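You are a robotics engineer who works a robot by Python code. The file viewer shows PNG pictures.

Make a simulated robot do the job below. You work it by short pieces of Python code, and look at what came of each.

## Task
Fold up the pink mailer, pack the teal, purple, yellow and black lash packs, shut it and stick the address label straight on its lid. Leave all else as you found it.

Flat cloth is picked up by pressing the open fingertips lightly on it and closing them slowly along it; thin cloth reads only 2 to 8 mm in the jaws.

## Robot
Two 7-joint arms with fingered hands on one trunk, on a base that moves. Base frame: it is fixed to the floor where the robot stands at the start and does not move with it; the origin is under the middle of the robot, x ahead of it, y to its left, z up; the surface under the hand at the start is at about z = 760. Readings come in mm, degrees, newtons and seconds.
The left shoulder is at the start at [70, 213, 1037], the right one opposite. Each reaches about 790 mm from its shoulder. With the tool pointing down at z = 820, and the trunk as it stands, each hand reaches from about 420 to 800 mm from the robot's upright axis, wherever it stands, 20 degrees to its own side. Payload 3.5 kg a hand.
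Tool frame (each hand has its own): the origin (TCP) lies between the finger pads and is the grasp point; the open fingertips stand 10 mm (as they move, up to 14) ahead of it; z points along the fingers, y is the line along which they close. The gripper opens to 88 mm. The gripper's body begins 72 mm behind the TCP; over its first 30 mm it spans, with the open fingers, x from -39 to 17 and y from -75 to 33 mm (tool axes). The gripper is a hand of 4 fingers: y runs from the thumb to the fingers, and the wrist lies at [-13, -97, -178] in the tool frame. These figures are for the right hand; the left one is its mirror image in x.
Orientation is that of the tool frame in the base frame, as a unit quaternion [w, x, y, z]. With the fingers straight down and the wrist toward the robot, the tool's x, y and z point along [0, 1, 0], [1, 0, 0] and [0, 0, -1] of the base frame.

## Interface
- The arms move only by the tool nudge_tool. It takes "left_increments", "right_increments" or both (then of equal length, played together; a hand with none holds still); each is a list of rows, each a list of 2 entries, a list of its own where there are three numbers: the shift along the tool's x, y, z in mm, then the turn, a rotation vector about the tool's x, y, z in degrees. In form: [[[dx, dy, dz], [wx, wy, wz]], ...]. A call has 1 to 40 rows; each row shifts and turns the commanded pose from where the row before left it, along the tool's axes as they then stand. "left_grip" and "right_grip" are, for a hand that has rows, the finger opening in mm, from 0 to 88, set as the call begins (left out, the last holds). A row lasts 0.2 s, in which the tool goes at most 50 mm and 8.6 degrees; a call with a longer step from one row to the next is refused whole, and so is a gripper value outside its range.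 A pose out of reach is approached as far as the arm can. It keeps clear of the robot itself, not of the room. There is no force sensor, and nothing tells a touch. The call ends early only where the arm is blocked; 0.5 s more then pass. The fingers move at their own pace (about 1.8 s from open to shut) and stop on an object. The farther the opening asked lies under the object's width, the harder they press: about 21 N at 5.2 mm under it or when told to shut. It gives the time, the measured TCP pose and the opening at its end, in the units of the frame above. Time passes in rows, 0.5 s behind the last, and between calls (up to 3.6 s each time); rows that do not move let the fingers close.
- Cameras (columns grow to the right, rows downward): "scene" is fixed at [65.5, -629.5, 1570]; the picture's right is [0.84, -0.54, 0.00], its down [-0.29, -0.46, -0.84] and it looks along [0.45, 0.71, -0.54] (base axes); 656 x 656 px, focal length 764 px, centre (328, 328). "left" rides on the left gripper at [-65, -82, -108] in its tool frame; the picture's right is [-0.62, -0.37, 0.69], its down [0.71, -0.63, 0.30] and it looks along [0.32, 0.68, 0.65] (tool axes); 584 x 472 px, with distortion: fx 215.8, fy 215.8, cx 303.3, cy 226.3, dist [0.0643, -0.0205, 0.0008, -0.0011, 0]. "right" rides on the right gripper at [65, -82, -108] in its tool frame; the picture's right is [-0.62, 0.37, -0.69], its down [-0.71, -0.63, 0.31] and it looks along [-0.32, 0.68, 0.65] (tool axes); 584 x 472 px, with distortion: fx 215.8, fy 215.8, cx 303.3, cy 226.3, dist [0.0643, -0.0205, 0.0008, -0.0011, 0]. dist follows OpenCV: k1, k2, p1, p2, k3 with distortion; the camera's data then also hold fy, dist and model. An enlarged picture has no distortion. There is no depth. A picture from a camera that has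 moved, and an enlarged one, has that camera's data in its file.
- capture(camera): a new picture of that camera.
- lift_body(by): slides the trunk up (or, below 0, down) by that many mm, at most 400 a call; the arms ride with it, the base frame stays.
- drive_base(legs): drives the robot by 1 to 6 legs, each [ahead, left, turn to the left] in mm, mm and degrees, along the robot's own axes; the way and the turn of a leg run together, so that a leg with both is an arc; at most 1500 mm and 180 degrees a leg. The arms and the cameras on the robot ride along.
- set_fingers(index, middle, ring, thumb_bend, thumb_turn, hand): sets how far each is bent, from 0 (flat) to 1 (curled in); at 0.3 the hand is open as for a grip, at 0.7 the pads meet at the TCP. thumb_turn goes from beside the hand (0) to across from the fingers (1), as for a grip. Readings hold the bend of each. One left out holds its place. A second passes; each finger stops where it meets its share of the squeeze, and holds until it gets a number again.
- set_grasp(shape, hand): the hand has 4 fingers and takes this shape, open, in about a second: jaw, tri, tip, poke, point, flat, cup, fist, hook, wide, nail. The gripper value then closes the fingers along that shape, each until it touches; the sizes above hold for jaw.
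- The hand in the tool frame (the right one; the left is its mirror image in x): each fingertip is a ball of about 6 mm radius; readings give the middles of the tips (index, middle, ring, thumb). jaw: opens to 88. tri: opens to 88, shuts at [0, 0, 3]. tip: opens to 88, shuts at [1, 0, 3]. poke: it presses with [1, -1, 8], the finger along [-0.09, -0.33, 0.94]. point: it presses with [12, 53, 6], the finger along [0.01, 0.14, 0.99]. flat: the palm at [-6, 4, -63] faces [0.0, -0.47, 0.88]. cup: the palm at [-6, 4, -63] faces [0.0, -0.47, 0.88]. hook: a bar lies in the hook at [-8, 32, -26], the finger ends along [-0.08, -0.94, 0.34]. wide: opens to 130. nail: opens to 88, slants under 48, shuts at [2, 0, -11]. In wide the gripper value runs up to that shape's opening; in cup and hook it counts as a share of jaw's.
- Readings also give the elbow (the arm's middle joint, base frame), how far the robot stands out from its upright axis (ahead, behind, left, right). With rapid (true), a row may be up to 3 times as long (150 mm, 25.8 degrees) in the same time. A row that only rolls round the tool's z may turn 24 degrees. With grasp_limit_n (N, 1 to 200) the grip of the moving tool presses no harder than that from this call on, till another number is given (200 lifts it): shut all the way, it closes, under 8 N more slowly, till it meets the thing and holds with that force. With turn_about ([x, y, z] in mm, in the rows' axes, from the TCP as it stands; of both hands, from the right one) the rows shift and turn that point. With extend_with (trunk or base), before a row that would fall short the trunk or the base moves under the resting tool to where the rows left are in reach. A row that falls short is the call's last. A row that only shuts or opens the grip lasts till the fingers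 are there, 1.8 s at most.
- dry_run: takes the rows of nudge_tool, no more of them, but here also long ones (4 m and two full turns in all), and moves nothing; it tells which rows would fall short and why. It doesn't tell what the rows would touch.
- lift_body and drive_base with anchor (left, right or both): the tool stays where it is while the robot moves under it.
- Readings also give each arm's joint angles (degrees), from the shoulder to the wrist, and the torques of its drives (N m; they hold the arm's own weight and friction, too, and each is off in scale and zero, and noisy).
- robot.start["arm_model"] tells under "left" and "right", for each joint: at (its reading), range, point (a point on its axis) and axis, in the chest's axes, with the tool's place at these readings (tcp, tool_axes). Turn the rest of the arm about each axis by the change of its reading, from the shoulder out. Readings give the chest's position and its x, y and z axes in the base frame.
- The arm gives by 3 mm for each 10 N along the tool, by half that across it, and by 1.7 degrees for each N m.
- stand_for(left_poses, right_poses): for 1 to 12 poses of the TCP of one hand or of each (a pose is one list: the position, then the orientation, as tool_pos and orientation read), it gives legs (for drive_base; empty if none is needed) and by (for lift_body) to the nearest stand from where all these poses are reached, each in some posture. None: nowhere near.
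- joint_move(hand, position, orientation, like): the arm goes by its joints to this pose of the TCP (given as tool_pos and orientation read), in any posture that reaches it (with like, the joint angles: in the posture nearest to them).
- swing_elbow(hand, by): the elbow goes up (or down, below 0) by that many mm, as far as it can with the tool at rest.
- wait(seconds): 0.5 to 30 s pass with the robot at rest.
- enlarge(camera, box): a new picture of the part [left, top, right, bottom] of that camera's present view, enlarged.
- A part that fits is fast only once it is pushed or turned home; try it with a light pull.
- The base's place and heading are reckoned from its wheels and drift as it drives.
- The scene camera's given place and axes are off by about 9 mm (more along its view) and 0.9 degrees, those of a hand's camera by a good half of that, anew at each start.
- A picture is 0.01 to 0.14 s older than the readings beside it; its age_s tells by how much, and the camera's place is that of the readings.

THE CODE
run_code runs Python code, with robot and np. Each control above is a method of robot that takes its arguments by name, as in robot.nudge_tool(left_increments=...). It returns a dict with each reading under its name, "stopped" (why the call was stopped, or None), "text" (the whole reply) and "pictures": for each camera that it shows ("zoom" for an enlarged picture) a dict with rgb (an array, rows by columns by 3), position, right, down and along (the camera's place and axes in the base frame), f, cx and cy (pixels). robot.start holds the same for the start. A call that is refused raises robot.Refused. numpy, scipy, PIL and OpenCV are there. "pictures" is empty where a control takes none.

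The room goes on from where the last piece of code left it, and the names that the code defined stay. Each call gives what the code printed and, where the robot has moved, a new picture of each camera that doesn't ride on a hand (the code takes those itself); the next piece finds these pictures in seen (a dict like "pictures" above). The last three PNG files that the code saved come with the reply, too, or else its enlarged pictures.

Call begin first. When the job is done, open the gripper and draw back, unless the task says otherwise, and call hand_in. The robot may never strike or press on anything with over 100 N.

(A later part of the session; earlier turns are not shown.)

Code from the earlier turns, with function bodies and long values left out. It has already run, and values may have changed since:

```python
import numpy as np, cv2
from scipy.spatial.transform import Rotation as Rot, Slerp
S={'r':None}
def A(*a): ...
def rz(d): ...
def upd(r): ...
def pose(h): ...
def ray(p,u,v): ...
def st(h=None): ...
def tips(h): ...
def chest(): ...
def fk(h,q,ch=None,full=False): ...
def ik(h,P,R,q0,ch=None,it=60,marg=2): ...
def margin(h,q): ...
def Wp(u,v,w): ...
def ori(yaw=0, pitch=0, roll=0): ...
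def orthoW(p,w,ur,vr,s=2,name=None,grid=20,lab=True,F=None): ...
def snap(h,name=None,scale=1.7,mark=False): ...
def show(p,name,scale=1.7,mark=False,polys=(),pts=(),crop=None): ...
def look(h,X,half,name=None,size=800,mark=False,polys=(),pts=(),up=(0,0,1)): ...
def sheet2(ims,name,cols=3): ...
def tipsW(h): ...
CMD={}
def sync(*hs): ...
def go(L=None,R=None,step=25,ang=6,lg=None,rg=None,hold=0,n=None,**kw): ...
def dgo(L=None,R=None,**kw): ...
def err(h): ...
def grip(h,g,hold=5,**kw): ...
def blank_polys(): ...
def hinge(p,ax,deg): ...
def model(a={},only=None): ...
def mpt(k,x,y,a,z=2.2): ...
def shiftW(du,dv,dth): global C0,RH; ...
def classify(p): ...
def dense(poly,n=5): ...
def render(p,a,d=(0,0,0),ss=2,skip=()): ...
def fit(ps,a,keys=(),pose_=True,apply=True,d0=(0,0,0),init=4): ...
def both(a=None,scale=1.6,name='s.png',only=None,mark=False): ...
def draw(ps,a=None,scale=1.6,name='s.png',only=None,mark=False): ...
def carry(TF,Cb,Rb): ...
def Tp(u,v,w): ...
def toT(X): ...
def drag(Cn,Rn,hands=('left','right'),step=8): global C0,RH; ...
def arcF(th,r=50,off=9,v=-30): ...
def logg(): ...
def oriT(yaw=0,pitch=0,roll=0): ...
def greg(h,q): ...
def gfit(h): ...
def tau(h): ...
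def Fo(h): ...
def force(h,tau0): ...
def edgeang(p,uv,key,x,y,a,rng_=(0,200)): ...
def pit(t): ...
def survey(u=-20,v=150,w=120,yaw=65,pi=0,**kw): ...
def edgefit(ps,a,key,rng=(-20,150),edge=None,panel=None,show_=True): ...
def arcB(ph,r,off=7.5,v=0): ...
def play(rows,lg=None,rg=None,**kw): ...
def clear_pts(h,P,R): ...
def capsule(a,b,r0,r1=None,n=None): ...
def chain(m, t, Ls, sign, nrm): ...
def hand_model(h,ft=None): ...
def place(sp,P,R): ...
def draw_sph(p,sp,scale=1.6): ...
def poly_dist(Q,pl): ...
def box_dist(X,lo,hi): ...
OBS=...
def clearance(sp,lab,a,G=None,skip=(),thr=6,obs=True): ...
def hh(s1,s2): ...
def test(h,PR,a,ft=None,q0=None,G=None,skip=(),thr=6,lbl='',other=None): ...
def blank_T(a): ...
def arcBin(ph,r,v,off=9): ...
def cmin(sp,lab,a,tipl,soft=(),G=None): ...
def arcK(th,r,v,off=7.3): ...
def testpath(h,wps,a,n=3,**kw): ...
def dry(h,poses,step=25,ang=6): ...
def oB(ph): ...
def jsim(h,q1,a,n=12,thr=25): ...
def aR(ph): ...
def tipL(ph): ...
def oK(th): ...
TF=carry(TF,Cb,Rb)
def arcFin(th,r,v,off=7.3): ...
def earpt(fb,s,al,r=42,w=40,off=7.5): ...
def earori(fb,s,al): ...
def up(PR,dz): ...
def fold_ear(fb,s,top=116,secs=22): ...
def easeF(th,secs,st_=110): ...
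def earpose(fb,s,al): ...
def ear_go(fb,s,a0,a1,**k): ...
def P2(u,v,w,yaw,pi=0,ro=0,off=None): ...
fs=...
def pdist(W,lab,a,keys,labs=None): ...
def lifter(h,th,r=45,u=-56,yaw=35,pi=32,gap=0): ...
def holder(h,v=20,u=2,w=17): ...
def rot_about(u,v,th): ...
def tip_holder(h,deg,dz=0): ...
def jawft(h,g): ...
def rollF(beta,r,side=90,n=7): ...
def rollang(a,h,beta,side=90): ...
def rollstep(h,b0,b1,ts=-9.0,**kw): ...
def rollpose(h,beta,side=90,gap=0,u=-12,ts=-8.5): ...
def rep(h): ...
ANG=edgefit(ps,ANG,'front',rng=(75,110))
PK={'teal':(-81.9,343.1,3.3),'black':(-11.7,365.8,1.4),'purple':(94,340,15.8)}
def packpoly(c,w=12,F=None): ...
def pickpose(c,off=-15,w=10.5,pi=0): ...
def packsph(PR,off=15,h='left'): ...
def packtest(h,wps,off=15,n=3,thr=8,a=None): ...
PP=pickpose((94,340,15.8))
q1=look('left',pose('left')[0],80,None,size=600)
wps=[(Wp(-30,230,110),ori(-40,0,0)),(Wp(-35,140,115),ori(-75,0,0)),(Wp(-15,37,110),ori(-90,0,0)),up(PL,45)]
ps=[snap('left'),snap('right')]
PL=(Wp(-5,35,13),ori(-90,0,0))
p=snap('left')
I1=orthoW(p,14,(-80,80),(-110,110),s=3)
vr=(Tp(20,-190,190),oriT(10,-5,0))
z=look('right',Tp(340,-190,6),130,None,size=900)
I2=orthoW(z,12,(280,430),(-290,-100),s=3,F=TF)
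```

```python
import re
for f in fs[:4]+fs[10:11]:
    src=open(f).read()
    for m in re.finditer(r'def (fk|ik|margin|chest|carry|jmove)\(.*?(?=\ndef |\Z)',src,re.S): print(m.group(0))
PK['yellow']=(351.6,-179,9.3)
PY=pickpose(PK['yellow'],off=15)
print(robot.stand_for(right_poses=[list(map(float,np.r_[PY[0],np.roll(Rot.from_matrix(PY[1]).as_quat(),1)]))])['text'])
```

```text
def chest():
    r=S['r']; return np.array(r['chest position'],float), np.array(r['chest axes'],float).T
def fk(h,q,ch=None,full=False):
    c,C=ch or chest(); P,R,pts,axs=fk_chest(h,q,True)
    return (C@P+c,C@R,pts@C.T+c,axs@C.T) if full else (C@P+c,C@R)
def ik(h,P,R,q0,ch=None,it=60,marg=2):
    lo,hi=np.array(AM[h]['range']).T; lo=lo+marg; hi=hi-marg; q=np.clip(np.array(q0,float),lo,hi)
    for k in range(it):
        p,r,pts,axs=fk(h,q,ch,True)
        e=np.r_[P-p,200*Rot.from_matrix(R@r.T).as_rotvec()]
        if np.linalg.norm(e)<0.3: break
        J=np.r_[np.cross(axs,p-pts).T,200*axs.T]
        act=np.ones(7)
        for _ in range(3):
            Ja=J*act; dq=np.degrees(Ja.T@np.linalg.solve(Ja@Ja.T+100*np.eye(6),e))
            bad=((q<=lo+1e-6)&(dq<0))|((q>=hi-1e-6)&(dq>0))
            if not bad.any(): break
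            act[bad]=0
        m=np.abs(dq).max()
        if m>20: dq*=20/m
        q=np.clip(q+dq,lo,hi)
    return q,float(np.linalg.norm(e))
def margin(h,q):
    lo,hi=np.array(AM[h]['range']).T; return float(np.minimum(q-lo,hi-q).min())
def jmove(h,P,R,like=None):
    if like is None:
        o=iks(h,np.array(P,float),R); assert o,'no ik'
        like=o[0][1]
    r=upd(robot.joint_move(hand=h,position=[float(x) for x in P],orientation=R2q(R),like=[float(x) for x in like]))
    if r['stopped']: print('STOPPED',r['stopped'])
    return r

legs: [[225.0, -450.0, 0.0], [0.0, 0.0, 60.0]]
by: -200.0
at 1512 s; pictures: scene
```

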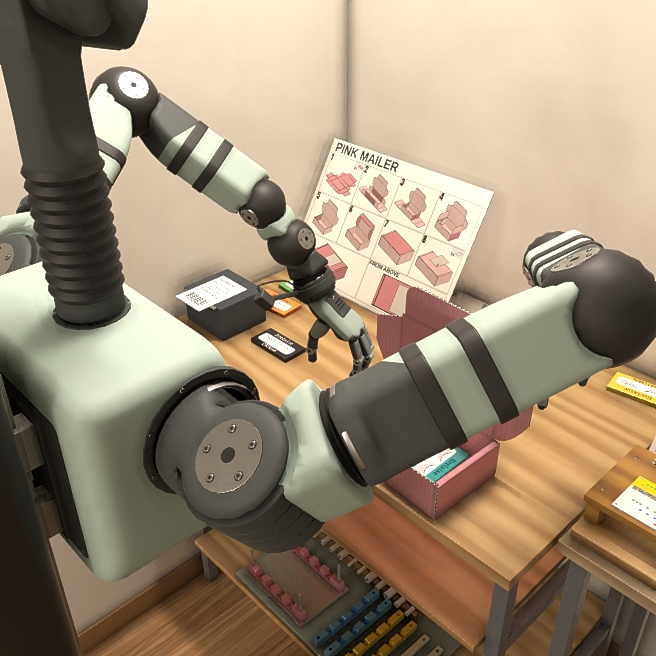

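```python
c,Cm=chest()
print('shoulder',toT(fk('right',S['r']['right_joint angles'],None,True)[2]).round())
def chs(ah,lf,turn,dz): return (c+Cm@A(ah,lf,0)+A(0,0,dz), rz(turn)@Cm)
def armsph(h,q,ch=None):
    p,r,pts,axs=fk(h,q,ch,True); return np.array(capsule(pts[1],pts[3],58,55)+capsule(pts[3],pts[5],52,42))
for pi in (0,5):
  PY=pickpose(PK['yellow'],off=15,pi=pi)
  for ah,lf,turn,dz in [(90,-100,45,-100),(90,-150,55,-100),(90,-150,55,-150),(90,-200,60,-150),(90,-250,60,-180),(80,-200,70,-150),(100,-250,70,-150)]:
    ch=chs(ah,lf,turn,dz); best=None
    for q0 in ([90,50,45,40,30,0,-40],[70,80,45,40,0,0,-30],[110,80,10,40,40,0,-40]):
        q,e=ik('right',*PY,q0,ch)
        if best is None or (e<1,margin('right',q))>(best[1]<1,margin('right',best[0])): best=(q,e)
    q,e=best; sp=armsph('right',q,ch)
    print(pi,(ah,lf,turn,dz),'e%.0f m%.0f'%(e,margin('right',q)),np.round(q).astype(int).tolist(),clearance(sp,np.array(['arm']*len(sp)),ANG,thr=60))
```

```text
shoulder [[-491. -143.  383.]
 [-490. -211.  383.]
 [-429. -260.  424.]
 [-267. -356.  512.]
 [-101. -225.  439.]
 [ -62. -218.  379.]
 [ -33. -213.  333.]]
0 (90, -100, 45, -100) e0 m53 [117, 61, 25, 60, 29, -6, -44] {'arm/board2': 12}
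0 (90, -150, 55, -100) e0 m42 [119, 78, 41, 63, 42, 6, -57] {'arm/board2': 2}
0 (90, -150, 55, -150) e0 m32 [130, 78, 41, 63, 52, 7, -61] {'arm/board2': 1}
0 (90, -200, 60, -150) e0 m29 [131, 81, 42, 64, 55, 11, -59] {'arm/board2': -5}
0 (90, -250, 60, -180) e0 m33 [136, 67, 24, 63, 51, 1, -45] {'arm/board2': -7}
0 (80, -200, 70, -150) e0 m23 [109, 98, 81, 60, 61, 20, -75] {'arm/board2': 1}
0 (100, -250, 70, -150) e0 m21 [112, 95, 76, 67, 63, 24, -65] {'arm/board2': -13}
5 (90, -100, 45, -100) e0 m51 [112, 69, 41, 65, 33, 6, -54] {'arm/board2': 7}
5 (90, -150, 55, -100) e0 m45 [121, 83, 41, 70, 39, 13, -59] {'arm/board2': 0}
5 (90, -150, 55, -150) e0 m35 [132, 84, 43, 70, 49, 16, -63] {'arm/board2': -1}
5 (90, -200, 60, -150) e0 m32 [134, 87, 44, 71, 52, 20, -61] {'arm/board2': -6}
5 (90, -250, 60, -180) e0 m30 [131, 76, 43, 68, 54, 16, -52] {'arm/board2': -10}
5 (80, -200, 70, -150) e0 m29 [108, 103, 80, 69, 55, 23, -73] {'arm/board2': -1}
5 (100, -250, 70, -150) e0 m26 [111, 99, 76, 75, 58, 28, -64] {'arm/board2': -11}
at 1512 s; pictures: none, as the robot has not moved
```

```python
PY=pickpose(PK['yellow'],off=15,pi=2)
for ah,lf,turn,dz in [(90,0,30,0),(90,0,35,-50),(90,0,45,0),(90,0,45,-50),(80,-50,45,-50),(80,-50,45,0),(60,0,45,-60),(90,40,40,-30)]:
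    ch=chs(ah,lf,turn,dz)
    for q0 in ([124,32,46,94,43,-2,-38],[90,60,60,40,30,0,-60]):
        q,e=ik('right',*PY,q0,ch); sp=armsph('right',q,ch); el=toT(fk('right',q,ch,True)[2][3])
        print((ah,lf,turn,dz),'e%.0f m%.0f'%(e,margin('right',q)),np.round(q).astype(int).tolist(),'el',el.round(),clearance(sp,np.array(['arm']*len(sp)),ANG,thr=70))
```

```text
(90, 0, 30, 0) e0 m20 [78, 39, 39, 22, 11, -21, -41] el [ -18. -180.  308.] {'arm/board2': 33, 'arm/tuck': 40, 'arm/lid': 67, 'arm/dustR': 67}
(90, 0, 30, 0) e0 m12 [73, 37, 56, 14, 20, -22, -57] el [ -20. -167.  295.] {'arm/tuck': 24, 'arm/board2': 33, 'arm/lid': 54, 'arm/dustR': 54}
(90, 0, 35, -50) e0 m44 [97, 54, 33, 46, 16, -12, -47] el [  -5. -213.  329.] {'arm/board2': 28}
(90, 0, 35, -50) e0 m41 [88, 58, 60, 43, 28, -8, -64] el [  -9. -223.  310.] {'arm/board2': 26}
(90, 0, 45, 0) e0 m45 [93, 65, 21, 47, 2, -10, -37] el [  12. -189.  361.] {'arm/board2': 32}
(90, 0, 45, 0) e0 m43 [78, 71, 58, 45, 17, -8, -59] el [   3. -209.  343.] {'arm/board2': 28}
(90, 0, 45, -50) e0 m53 [111, 70, 17, 55, 13, -10, -47] el [   5. -212.  346.] {'arm/board2': 28}
(90, 0, 45, -50) e0 m50 [92, 76, 58, 52, 28, -5, -66] el [  -4. -230.  319.] {'arm/board2': 24}
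(80, -50, 45, -50) e0 m51 [104, 65, 27, 53, 17, -8, -45] el [   5. -233.  341.] {'arm/board2': 22}
(80, -50, 45, -50) e0 m48 [90, 70, 59, 50, 29, -2, -62] el [  -0. -249.  317.] {'arm/board2': 19}
(80, -50, 45, 0) e0 m43 [89, 61, 31, 45, 9, -9, -39] el [   9. -213.  354.] {'arm/board2': 27}
(80, -50, 45, 0) e0 m41 [78, 65, 60, 43, 21, -6, -58] el [   3. -228.  337.] {'arm/board2': 24}
(60, 0, 45, -60) e0 m37 [98, 64, 26, 39, 11, -20, -43] el [ -15. -181.  314.] {'arm/board2': 33, 'arm/tuck': 44}
(60, 0, 45, -60) e0 m32 [86, 67, 58, 34, 27, -16, -65] el [ -17. -187.  298.] {'arm/board2': 32, 'arm/tuck': 40, 'arm/dustR': 61, 'arm/lid': 65}
(90, 40, 40, -30) e0 m42 [95, 64, 28, 44, 8, -15, -45] el [  -2. -181.  338.] {'arm/board2': 33, 'arm/tuck': 57}
(90, 40, 40, -30) e0 m40 [83, 68, 58, 42, 22, -12, -65] el [  -8. -192.  321.] {'arm/board2': 32, 'arm/tuck': 55}
at 1512 s; pictures: none, as the robot has not moved
```

```python
go(L=(Wp(-70,170,210),ori(-65,-8,0)),R=(Tp(-10,-215,205),oriT(20,-5,0)),hold=1)
r=upd(robot.drive_base(legs=[[0,0,45]],anchor='right')); print(r['stopped'],r['robot x, y, heading']); sync(); st()
r=upd(robot.drive_base(legs=[[60,-60,0]],anchor='right')); print(r['stopped'],r['robot x, y, heading']); sync(); st()
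p=snap('right'); show(p,'s.png',1.6,polys=model(ANG)+[packpoly(PK['yellow'])]);
```

```text
None [133.8, -33.7, 33.2]
left P [418.6 334.4 967.4] y [0.83, -0.54, -0.14] z [-0.12, 0.07, -0.99] g 55.1 jaw j [142, 38, 32, 118, 23, -21, -76] el [122, 420, 1320]
right P [ 717.3 -143.   967.8] y [0.86, 0.51, -0.08] z [-0.07, -0.04, -1.0] g 70.3 jaw j [161, 86, 34, 116, 74, 7, -60] el [496, -397, 1166]
None [197.3, -43.5, 32.9]
left P [483.2 319.9 967.4] y [0.83, -0.54, -0.14] z [-0.12, 0.07, -0.99] g 55.1 jaw j [142, 38, 32, 118, 23, -21, -76] el [186, 405, 1322]
right P [ 719.3 -143.1  967.8] y [0.86, 0.51, -0.08] z [-0.07, -0.04, -1.0] g 70.3 jaw j [165, 91, 38, 132, 84, 8, -47] el [554, -418, 1146]
at 1520 s; pictures: scene, s.png
```

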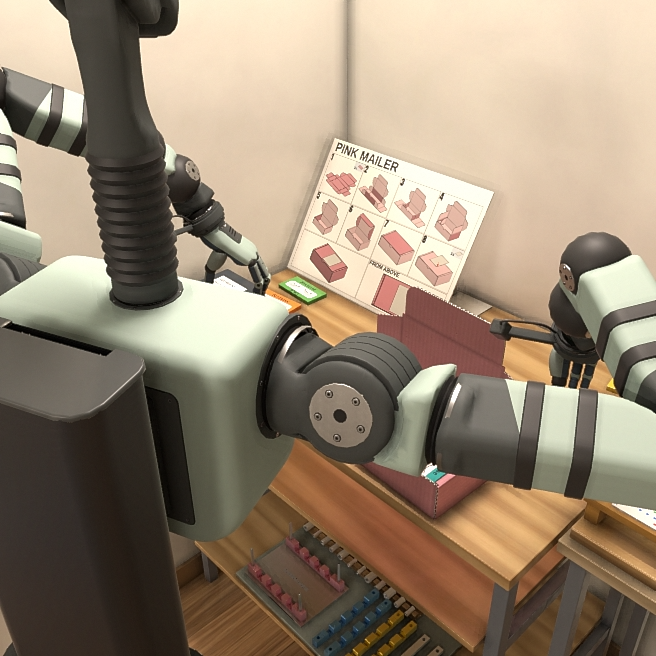

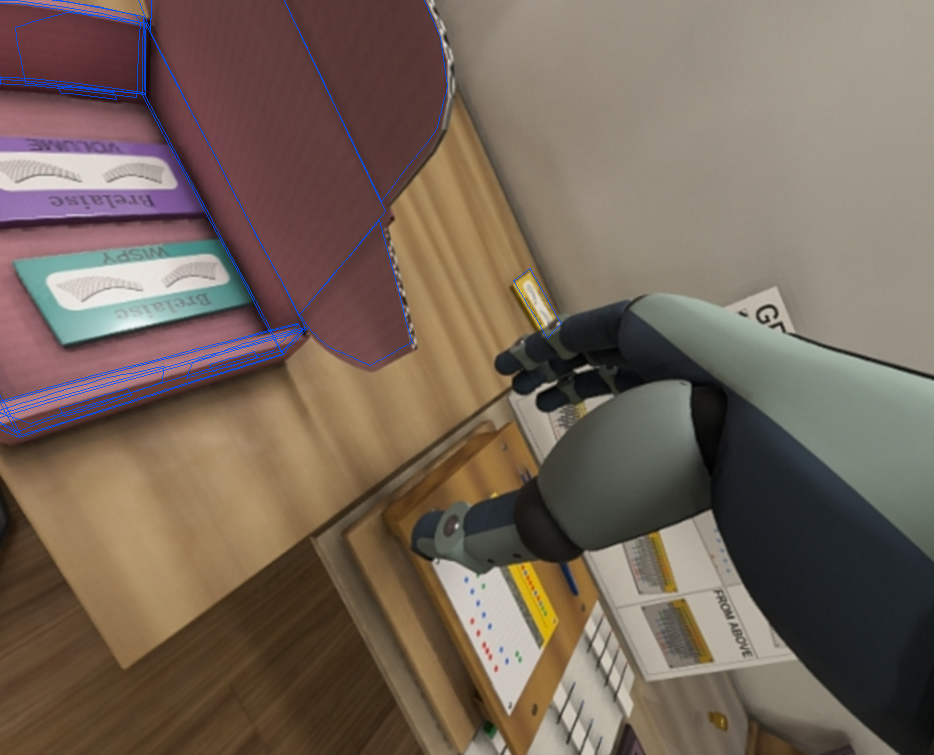

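```python
w1=(Tp(170,-200,190),oriT(12,0,0))
testpath('right',[w1],ANG,n=4,thr=40); dry('right',[w1])
go(R=w1,hold=1); st()
r=upd(robot.drive_base(legs=[[0,0,22]],anchor='right')); print(r['stopped'],r['robot x, y, heading']); sync(); st()
print([l for l in r['text'].split('\n') if not l.startswith(('left','right'))])
print(toT(chest()[0]),toT(S['r']['right_elbow']))
```

```text
0.2 r e0 m11 [159, 82, 32, 123, 70, 10, -49] {} 
0.5 r e0 m18 [152, 73, 30, 114, 58, 9, -50] {} 
0.8 r e0 m27 [143, 66, 31, 104, 50, 7, -50] {} 
1.0 r e0 m35 [135, 59, 32, 93, 43, 3, -49] {'palm/board2': 37, 'f2/board2': 40} 
every row is in reach
left P [482.  320.9 968.5] y [0.83, -0.54, -0.14] z [-0.12, 0.08, -0.99] g 55.1 jaw j [143, 38, 32, 118, 24, -22, -76] el [184, 405, 1315]
right P [890.2 -97.5 949.5] y [0.92, 0.39, -0.0] z [0.0, -0.0, -1.0] g 70.3 jaw j [135, 62, 36, 94, 46, 4, -51] el [617, -323, 1230]
None [197.4, -43.3, 55.1]
left P [326.3 399.9 969.1] y [0.97, -0.2, -0.14] z [-0.14, 0.02, -0.99] g 55.1 jaw j [143, 38, 32, 118, 23, -22, -76] el [19, 366, 1319]
right P [891.3 -99.9 949.5] y [0.92, 0.38, 0.0] z [0.0, 0.0, -1.0] g 70.3 jaw j [138, 108, 72, 99, 84, 24, -73] el [627, -307, 1083]
['t: 1525.3', 'trunk travel left (down, up): [-702.0, 138.0]', 'robot x, y, heading: [197.4, -43.3, 55.1]', 'stands out: [491.0, 265.0, 456.0, 658.0]', 'chest position: [198.9, -44.5, 1138.3]', 'chest axes: [[0.5738, 0.819, -0.002], [-0.819, 0.5739, 0.001], [0.002, 0.001, 1.0]]']
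[-501.9  -22.1  378.3] [-129.4 -358.2  322.8]
at 1525 s; pictures: scene
```

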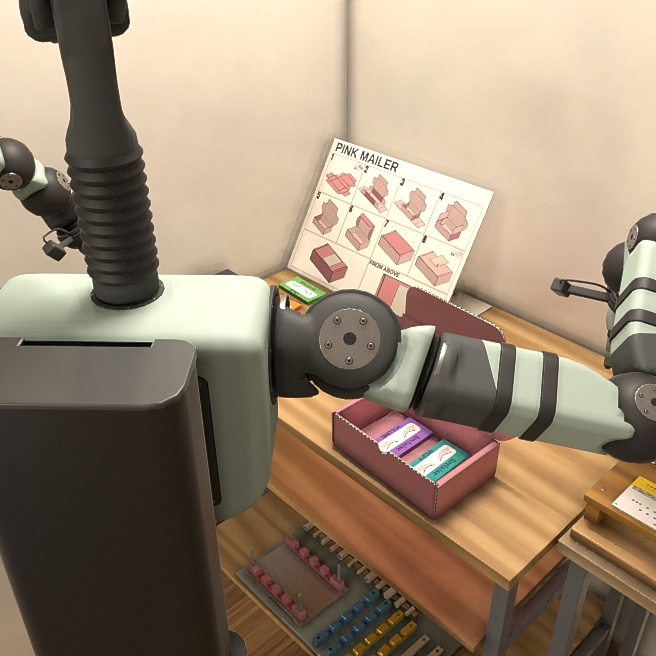

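```python
r=upd(robot.swing_elbow(hand='right',by=110)); sync(); st(); print(toT(S['r']['right_elbow']))
def armtest(h,wps,n=2,thr=50,a=None):
    q=np.array(S['r'][h+'_joint angles']); cur=CMD[h]
    for k,w in enumerate(wps):
        sl=Slerp([0,1],Rot.from_matrix([cur[1],w[1]]))
        for t in np.linspace(0,1,n+1)[1:]:
            PR=(cur[0]+(w[0]-cur[0])*t,sl(t).as_matrix()); q,e=ik(h,*PR,q); sp=armsph(h,q); hs,lab=hand_model(h)
            print('%.1f e%.0f m%.0f'%(k+t,e,margin(h,q)),np.round(q).astype(int).tolist(),clearance(sp,np.array(['arm']*len(sp)),a or ANG,thr=thr),clearance(place(hs,*PR),lab,a or ANG,thr=20))
        cur=w
PY=pickpose(PK['yellow'],off=15,pi=2)
w2=(Tp(280,-170,90),oriT(9.3,2,0))
armtest('right',[w2,up(PY,40),PY]); dry('right',[w2,up(PY,40),PY])
```

```text
left P [326.5 399.8 969.3] y [0.97, -0.2, -0.14] z [-0.14, 0.03, -0.99] g 55.1 jaw j [142, 38, 32, 118, 23, -22, -76] el [20, 372, 1317]
right P [891.1 -99.7 949.5] y [0.92, 0.38, -0.0] z [-0.0, 0.0, -1.0] g 70.3 jaw j [61, 111, 118, 104, 55, 8, -61] el [605, -326, 1192]
[-154.5 -372.9  432.5]
0.5 e0 m32 [58, 99, 115, 90, 49, 12, -66] {'arm/board2': 50} {}
1.0 e0 m33 [57, 85, 114, 70, 43, 12, -74] {'arm/board2': 31} {}
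1.5 e0 m33 [59, 75, 114, 53, 42, 8, -83] {'arm/board2': 24} {}
2.0 e0 m11 [71, 56, 99, 13, 39, -8, -94] {'arm/board2': 33, 'arm/tuck': 40} {'t1/wall': 7, 'f2/wall': 7, 'f1/wall': 7, 't2/wall': 7, 'f0/wall': 16, 't0/wall': 16}
2.5 e0 m10 [70, 54, 80, 12, 30, -18, -77] {'arm/tuck': 24, 'arm/board2': 33} {'t1/wall': 7, 'f2/wall': 7, 'f1/wall': 7, 't2/wall': 7, 'f0/wall': 16, 't0/wall': 16, 't3/table': 19}
3.0 e0 m9 [67, 51, 59, 11, 16, -25, -53] {'arm/tuck': 10, 'arm/board2': 33, 'arm/lid': 43, 'arm/dustR': 46} {'t3/table': -1, 't1/table': 1, 't0/table': 2, 't2/table': 6, 't1/wall': 7, 'f2/wall': 7, 'f1/wall': 7, 't2/wall': 7, 'f1/table': 13, 'f3/table': 15, 'f0/table': 16, 'f0/wall': 16, 't0/wall': 16, 'f2/table': 19}
every row is in reach
at 1528 s; pictures: scene
```

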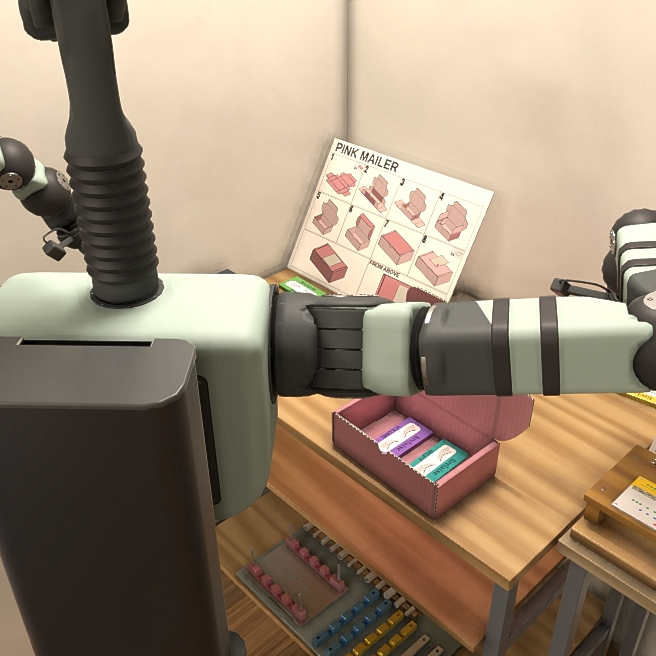

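```python
r=upd(robot.drive_base(legs=[[7,-42,0]],anchor='right')); print(r['stopped'],r['robot x, y, heading']); sync()
upd(robot.lift_body(by=-25,anchor='right')); sync(); st(); print(toT(chest()[0]),toT(S['r']['right_elbow']))
armtest('right',[w2,up(PY,40),PY],n=1,thr=70)
```

```text
None [233.0, -64.3, 55.3]
left P [362.7 381.6 943.8] y [0.97, -0.19, -0.14] z [-0.14, 0.03, -0.99] g 55.1 jaw j [142, 38, 32, 118, 23, -21, -76] el [57, 351, 1296]
right P [ 889.5 -100.1  949.7] y [0.92, 0.38, -0.0] z [-0.0, 0.0, -1.0] g 70.3 jaw j [63, 113, 123, 114, 63, 10, -53] el [636, -349, 1173]
[-468.   -45.7  357.1] [-128.3 -401.1  413.4]
1.0 e0 m32 [58, 90, 115, 84, 48, 18, -66] {'arm/board2': 30} {}
2.0 e0 m32 [61, 73, 115, 53, 44, 12, -83] {'arm/board2': 13} {'t1/wall': 7, 'f2/wall': 7, 'f1/wall': 7, 't2/wall': 7, 'f0/wall': 16, 't0/wall': 16}
3.0 e0 m34 [56, 70, 113, 49, 37, 9, -83] {'arm/board2': 16} {'t3/table': -1, 't1/table': 1, 't0/table': 2, 't2/table': 6, 't1/wall': 7, 'f2/wall': 7, 'f1/wall': 7, 't2/wall': 7, 'f1/table': 13, 'f3/table': 15, 'f0/table': 16, 'f0/wall': 16, 't0/wall': 16, 'f2/table': 19}
at 1530 s; pictures: scene
```

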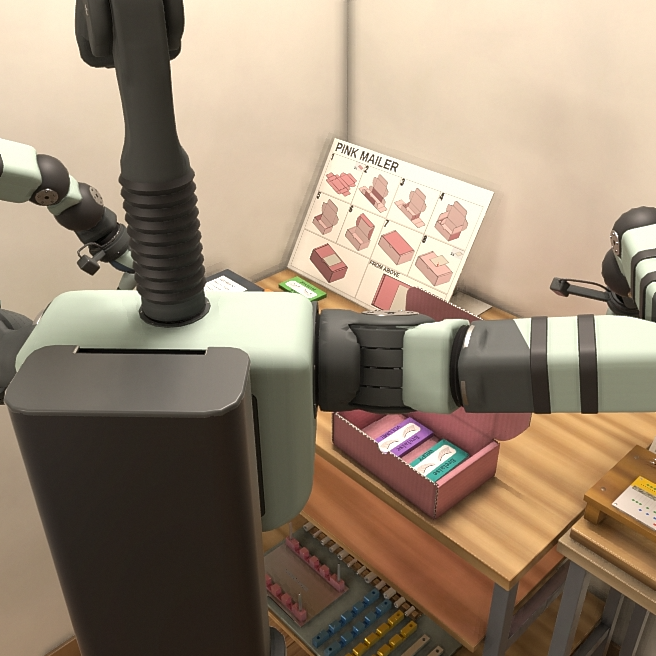

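```python
go(R=(Tp(250,-175,120),oriT(9.3,0,0)),rg=62,hold=2); st(); print(toT(S['r']['right_elbow']),toT(fk('right',S['r']['right_joint angles'],None,True)[2]).round())
z=look('right',Tp(350,-180,6),110,None,size=900); I2=orthoW(z,12,(280,430),(-290,-100),s=3,F=TF); I3=orthoW(z,0,(280,430),(-290,-100),s=3,F=TF)
p=snap('right'); sheet2([I2,I3,show(p,None,1.1)],'s.png',3)
```

```text
left P [363.  381.8 943.5] y [0.97, -0.19, -0.14] z [-0.14, 0.02, -0.99] g 55.1 jaw j [142, 38, 32, 118, 23, -21, -76] el [57, 351, 1296]
right P [966.7 -55.2 881.6] y [0.94, 0.34, -0.0] z [-0.0, -0.0, -1.0] g 61.7 jaw j [60, 94, 119, 92, 57, 17, -61] el [696, -290, 1128]
[ -58.1 -354.9  367.9] [[-317. -102.  356.]
 [-270. -150.  356.]
 [-212. -217.  359.]
 [ -55. -355.  366.]
 [ 128. -226.  362.]
 [ 157. -202.  300.]
 [ 190. -197.  256.]]
at 1533 s; pictures: scene, s.png
```

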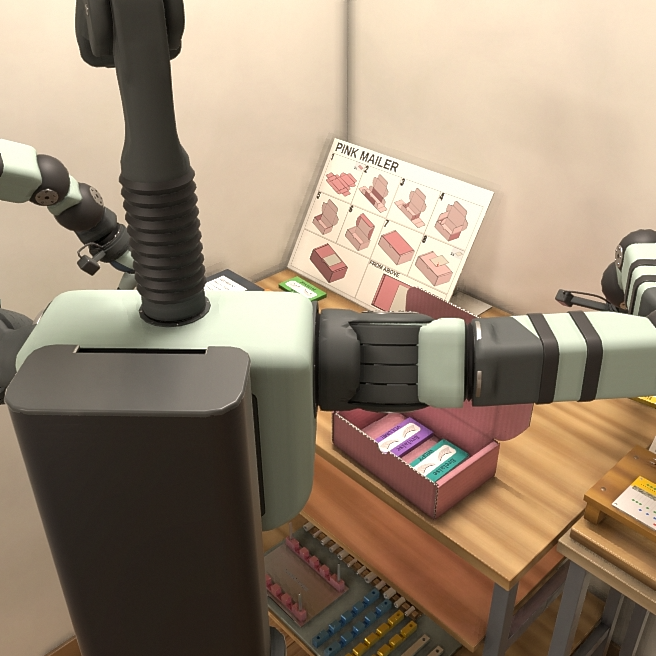

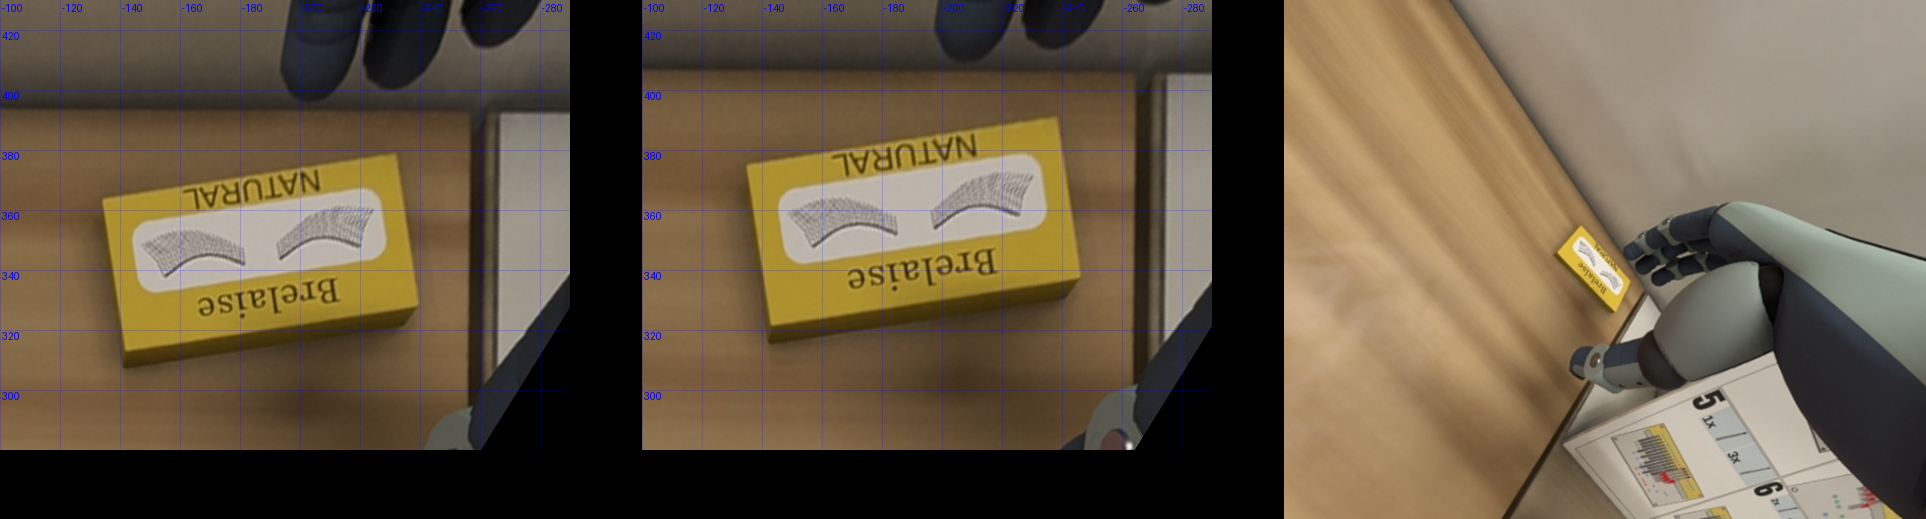

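```python
PK['yellow']=(347,-187,8.8); PY=pickpose(PK['yellow'],off=15,pi=0)
armtest('right',[up(PY,50),PY],n=1,thr=40)
go(R=up(PY,50),step=15); go(R=up(PY,16),step=8,hold=2); st(); print(toT(tips('right')),Fo('right'))
q1=look('right',Tp(347,-180,8),70,'s.png',size=800,polys=[packpoly(PK['yellow'])],mark=True)
```

```text
1.0 e0 m29 [61, 73, 118, 52, 49, 13, -84] {'arm/board2': 8} {'f1/wall': 11, 't1/wall': 13, 'f2/wall': 13, 't2/wall': 13, 'f0/wall': 20, 't0/wall': 20}
2.0 e0 m31 [56, 70, 116, 47, 41, 9, -84] {'arm/board2': 11} {'t0/table': 1, 't3/table': 1, 't1/table': 2, 't2/table': 5, 'f1/wall': 11, 'f1/table': 12, 't1/wall': 13, 'f2/wall': 13, 't2/wall': 13, 'f0/table': 15, 'f2/table': 17, 'f3/table': 17, 'f0/wall': 20, 't0/wall': 20}
left P [363.  381.7 944. ] y [0.97, -0.19, -0.14] z [-0.14, 0.03, -0.99] g 55.1 jaw j [143, 38, 32, 118, 23, -22, -76] el [55, 349, 1293]
right P [1059.   -36.7  787.4] y [0.94, 0.34, 0.0] z [0.0, -0.0, -1.0] g 61.7 jaw j [58, 72, 117, 50, 43, 10, -84] el [730, -197, 1062]
[[ 380.5 -160.6   24.4]
 [ 383.2 -175.1   24.5]
 [ 385.6 -188.4   28.1]
 [ 307.1 -178.1   24.6]] [ 0.3  0.8 -0.4]
at 1536 s; pictures: scene, s.png
```

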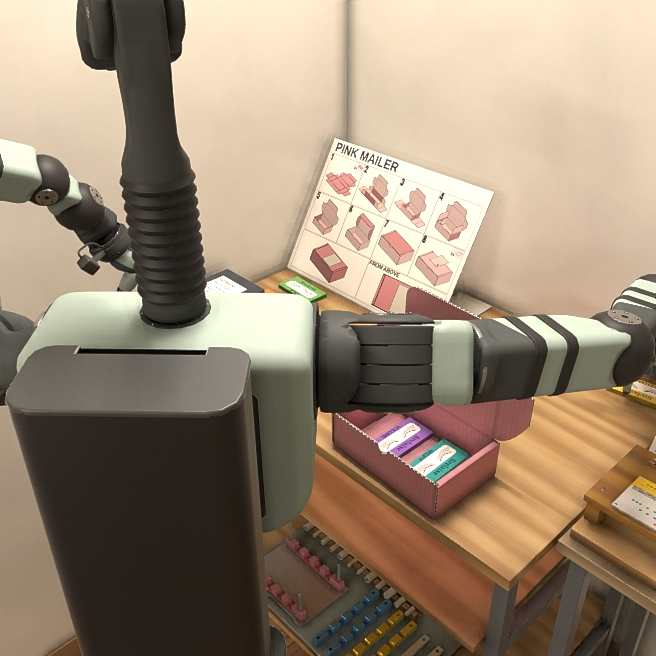

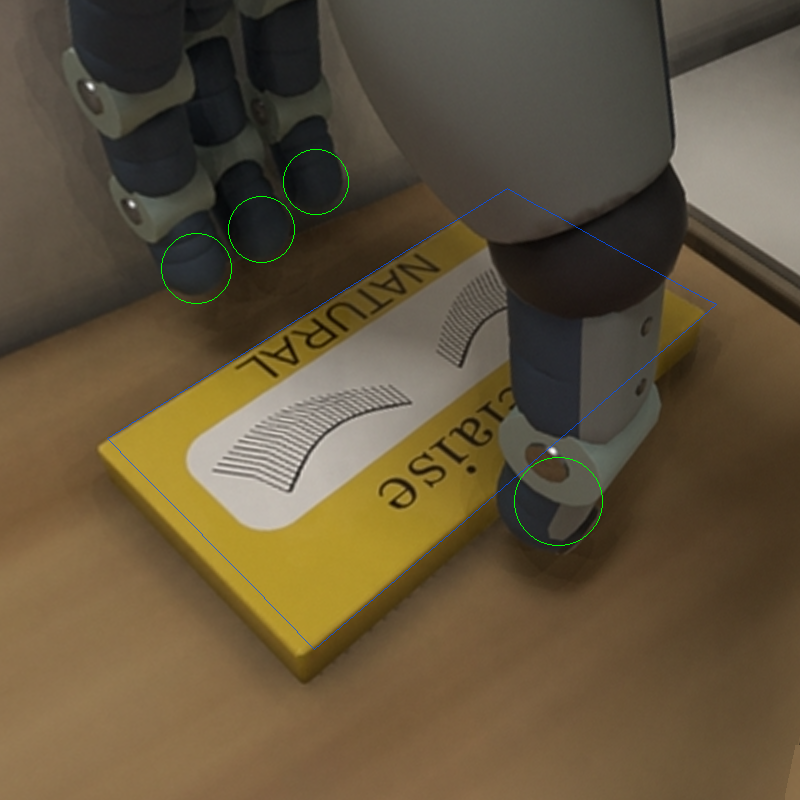

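```python
PK['yellow']=(347,-185,8.8); PY=pickpose(PK['yellow'],off=15,pi=0,w=10)
go(R=PY,step=4,hold=2); print(toT(tips('right'))[:,2],Fo('right'))
grip('right',40,hold=7,grasp_limit_n=12); print(S['r']['right_grip_width'],Fo('right'))
go(R=up(PY,15),step=5); go(R=(PY[0]+TF[1]@A(-25,5,50),PY[1]),step=15,hold=1); print(S['r']['right_grip_width'])
q1=look('right',pose('right')[0],80,'s.png',size=600)
assert 42<S['r']['right_grip_width']<52
go(R=(Tp(200,-180,140),oriT(12,0,0)),hold=1); st()
```

```text
[ 8.7  8.8 12.4  8.9] [ 0.5  0.6 -0.6]
45.6 [0.  0.3 0.1]
45.8
left P [364.1 382.9 944. ] y [0.97, -0.19, -0.14] z [-0.14, 0.02, -0.99] g 55.1 jaw j [142, 38, 32, 118, 23, -21, -76] el [60, 350, 1294]
right P [918.3 -67.8 900.6] y [0.92, 0.38, 0.0] z [0.0, 0.0, -1.0] g 38.3 jaw j [59, 104, 118, 107, 56, 16, -55] el [672, -322, 1157]
at 1544 s; pictures: scene, s.png
```

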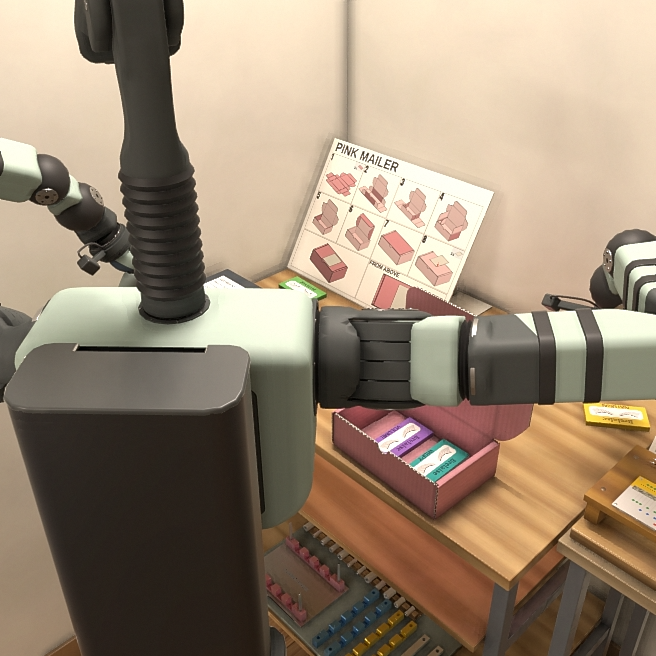

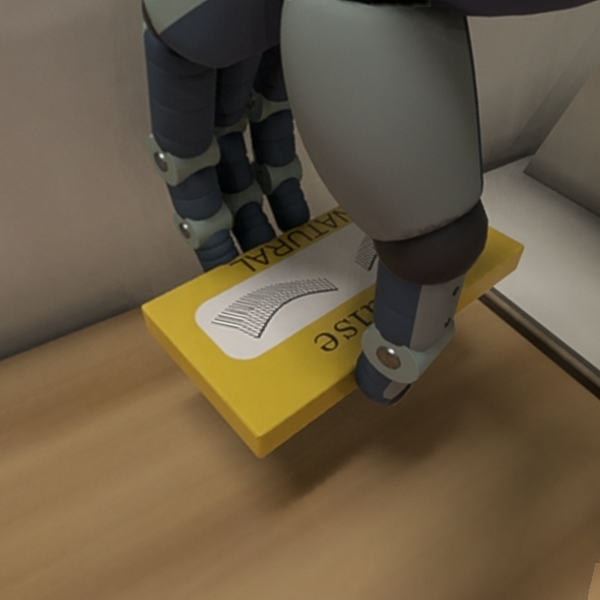

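```python
grip('right',66,hold=3)
go(R=(Tp(150,-190,150),oriT(12,-8,0)),hold=2)
p=snap('right'); z=look('right',Tp(260,-180,6),140,None,size=1000)
sheet2([orthoW(z,12,(160,380),(-300,-80),s=3,F=TF),show(p,None,1.4)],'s.png',2)
```

```text
at 1547 s; pictures: scene, s.png
```

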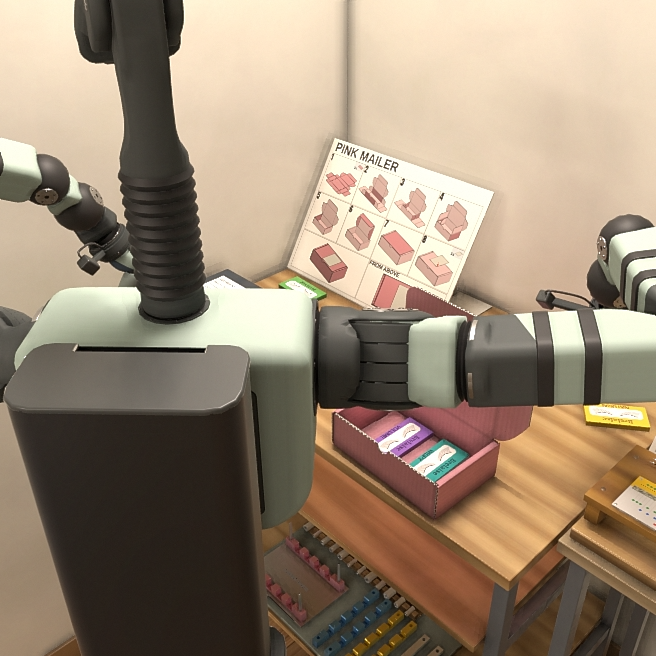

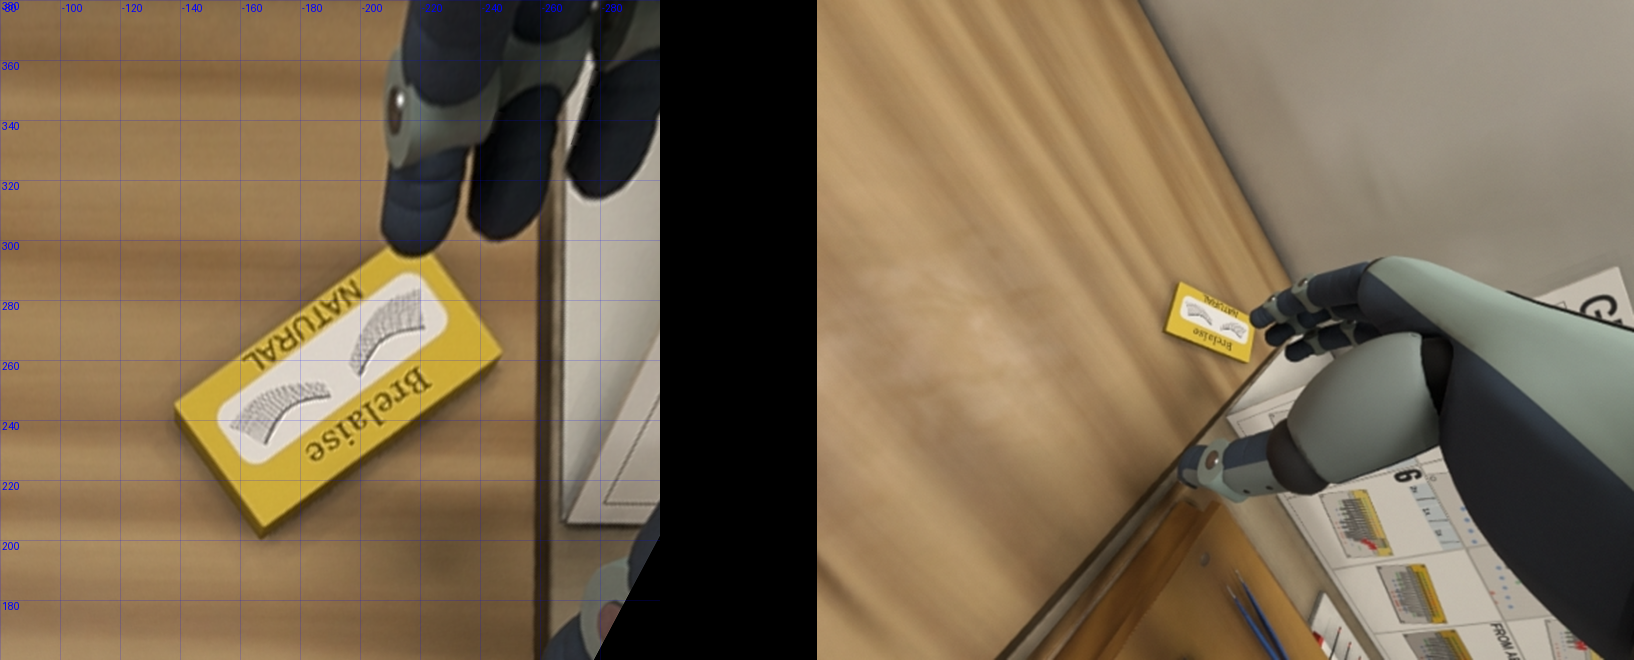

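```python
o=toT(p['position']); print(o)
for uu,vv in ((206.7,-268),(268,-300)):
    d=A(uu,vv,12)-o; t=(-268-o[1])/d[1]; print(o+t*d)
for px in ((1227-817,415),(1618-817,268),(1245-817,388)):
    d=TF[1].T@ray(p,px[0]/1.4-.5,px[1]/1.4-.5); t=(-268-o[1])/d[1]; print(px,o+t*d)
```

```text
[  78.6 -137.5  257.9]
[ 206.7 -268.    12. ]
[ 230.7 -268.    60.4]
(410, 415) [ 208.9 -268.     9.5]
(801, 268) [ 348.7 -268.   265.5]
(428, 388) [ 248.7 -268.     0.9]
at 1547 s; pictures: none, as the robot has not moved
```

```python
OBS['board2']=((205,-700,0),(402,-266,60)); OBS['b2b']=((237,-700,60),(402,-266,130)); OBS['b2c']=((275,-700,130),(402,-266,200)); OBS['b2d']=((313,-700,200),(402,-266,330))
PK['yellow']=(254.3,-192,36.5); PY=pickpose(PK['yellow'],off=7,pi=0,w=10)
armtest('right',[up(PY,50),PY],n=1,thr=50)
go(R=up(PY,50),step=15); go(R=up(PY,16),step=8,hold=2)
q1=look('right',Tp(254,-190,8),70,None,size=700,polys=[packpoly(PK['yellow'])],mark=True)
go(R=PY,step=4,hold=1); f0=Fo('right'); print(toT(tips('right'))[:,2],f0)
for k in range(6):
    dgo(R=(0,0,-1),hold=1); f=Fo('right'); print(toT(tips('right'))[:,2],f)
    if f[2]<f0[2]-2.5: break
q2=look('right',Tp(254,-190,8),70,None,size=700,polys=[packpoly(PK['yellow'])],mark=True)
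sheet2([q1['im'],q2['im']],'s.png',2)
```

```text
1.0 e0 m43 [57, 94, 104, 81, 34, -6, -90] {} {}
2.0 e0 m48 [53, 90, 99, 77, 24, -7, -89] {'arm/b2b': 40} {'t0/table': 0, 't1/table': 0, 't3/table': 0, 't2/table': 4, 'f1/table': 11, 'flange/b2b': 12, 'f0/table': 13, 'f3/table': 16, 'f2/table': 17}
[ 6.9  8.8 11.8  8.2] [ 1.4  1.  -2.6]
[ 6.9  8.8 11.8  8.2] [ 0.5  0.3 -1.1]
[ 6.8  8.7 11.6  7.9] [ 1.4  1.2 -4.6]
[ 6.6  7.5 11.5  7.5] [ 1.7  0.5 -4.9]
[4.  4.9 8.9 4.7] [ 0.7  1.1 -5.6]
at 1554 s; pictures: scene, s.png
```

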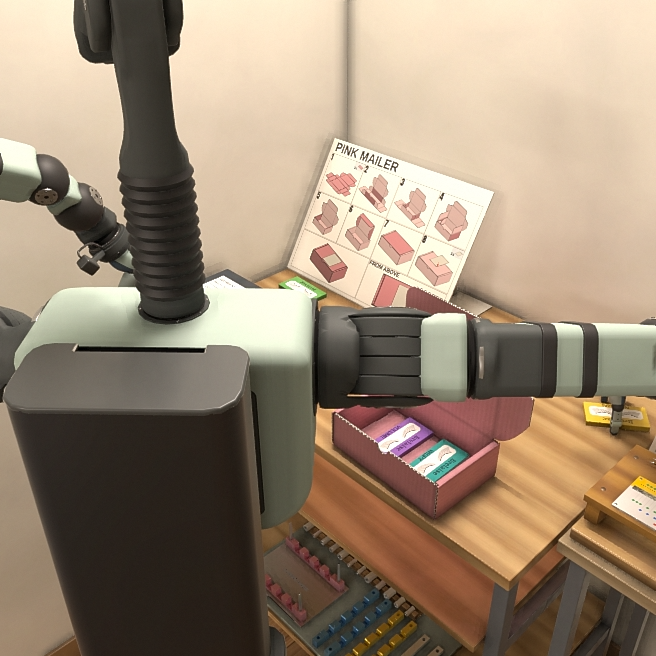

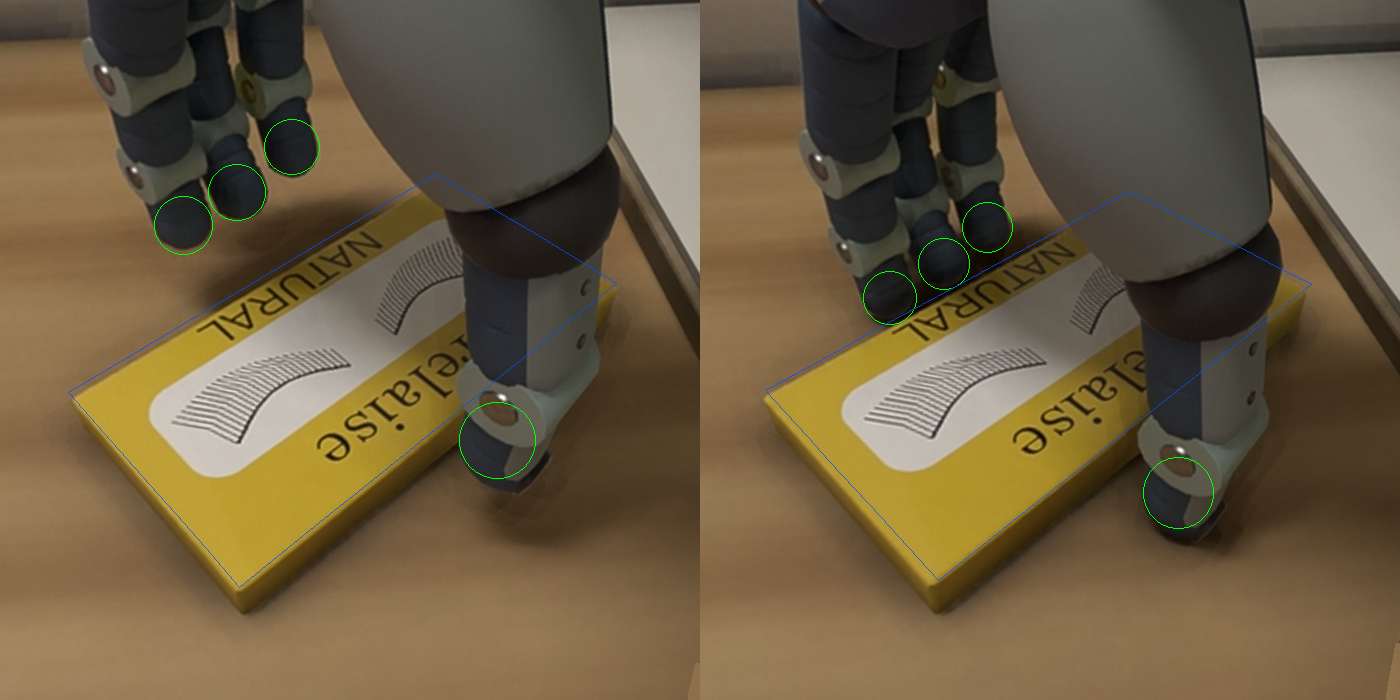

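```python
dgo(R=(0,0,0.7),hold=1)
grip('right',40,hold=7,grasp_limit_n=12); print(S['r']['right_grip_width'],toT(tips('right'))[:,2],Fo('right'))
dgo(R=(0,0,15),step=4,hold=1); print(S['r']['right_grip_width'])
q1=look('right',pose('right')[0],70,None,size=700)
upd(robot.wait(seconds=4)); print(S['r']['right_grip_width'])
q2=look('right',pose('right')[0],70,None,size=700)
sheet2([q1['im'],q2['im']],'s.png',2)
```

```text
45.4 [5.7 5.5 8.9 5.4] [ 2.   1.8 -8.4]
45.5
45.7
at 1562 s; pictures: scene, s.png
```

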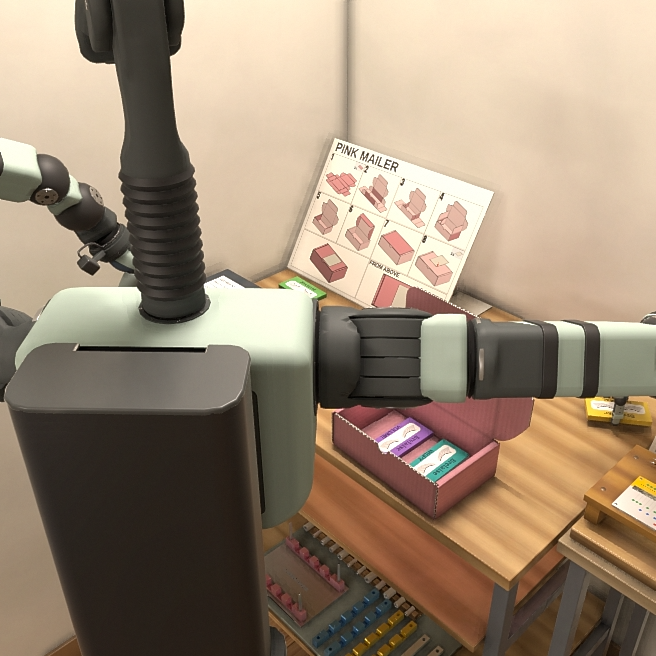

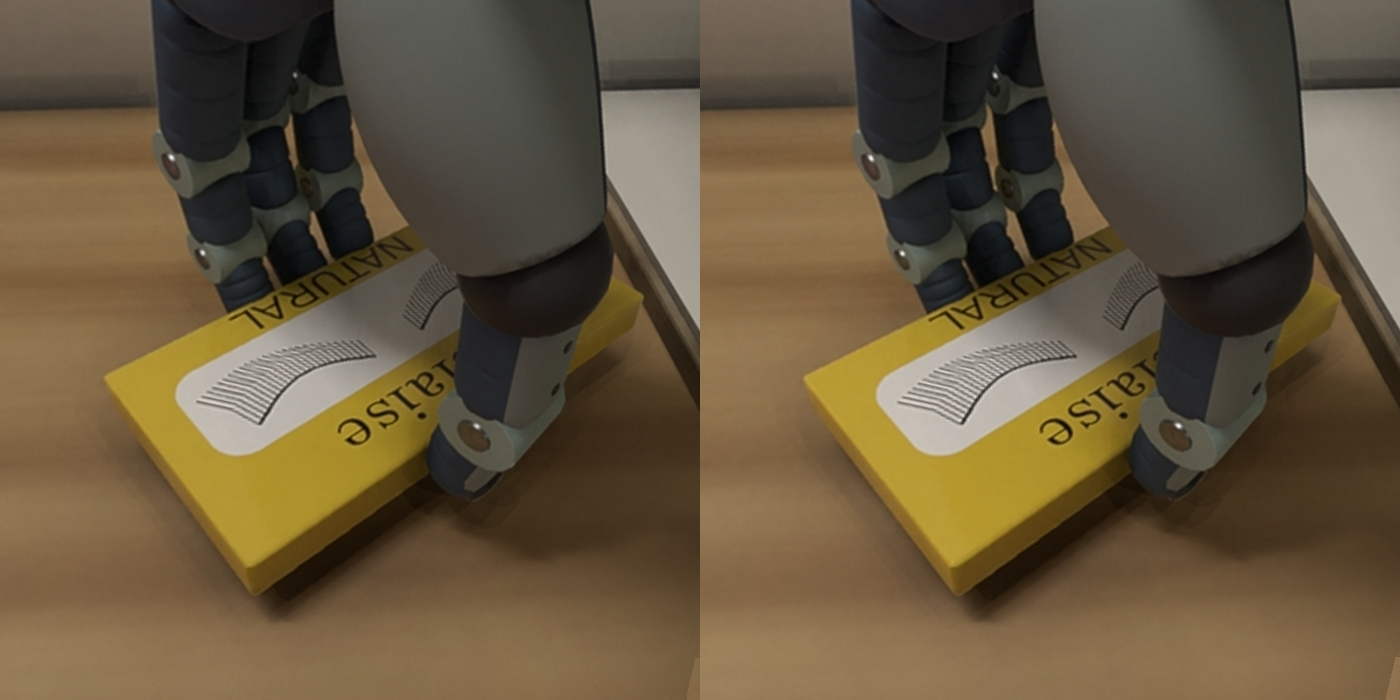

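```python
w1=(Tp(190,-175,70),oriT(30,0,0))
go(R=w1,step=12,hold=1); print(S['r']['right_grip_width'])
upd(robot.lift_body(by=25,anchor='right')); sync()
def legto(x,y):
    X,Y,H=S['r']['robot x, y, heading']; d=rz(-H)@A(x-X,y-Y,0); return [float(d[0]),float(d[1]),0]
r=upd(robot.drive_base(legs=[legto(150,-30)],anchor='right')); print(r['stopped'],r['robot x, y, heading'],r['right_grip_width']); sync(); st()
w2=(Tp(130,-222,135),oriT(30,0,0)); w3=(Tp(70,-228,135),oriT(30,0,0))
armtest('right',[w2,w3],n=1,thr=50); packtest('right',[w2,w3],off=7,thr=30)
```

```text
45.0
None [146.9, -27.7, 55.1] 45.1
left P [275.3 419.5 967.6] y [0.97, -0.19, -0.14] z [-0.14, 0.03, -0.99] g 55.1 jaw j [142, 38, 32, 118, 23, -21, -76] el [-30, 390, 1319]
right P [904.6 -64.3 830.3] y [0.76, 0.65, -0.0] z [-0.0, -0.0, -1.0] g 45.1 jaw j [54, 94, 103, 75, 31, -8, -87] el [613, -253, 1143]
1.0 e0 m34 [54, 113, 103, 92, 32, -11, -84] {} {}
2.0 e0 m24 [57, 123, 96, 107, 26, -7, -82] {} {}
pack 0.3 {'pk/wood': 27}
pack 0.7 {'pk/wood': 26}
at 1568 s; pictures: scene
```

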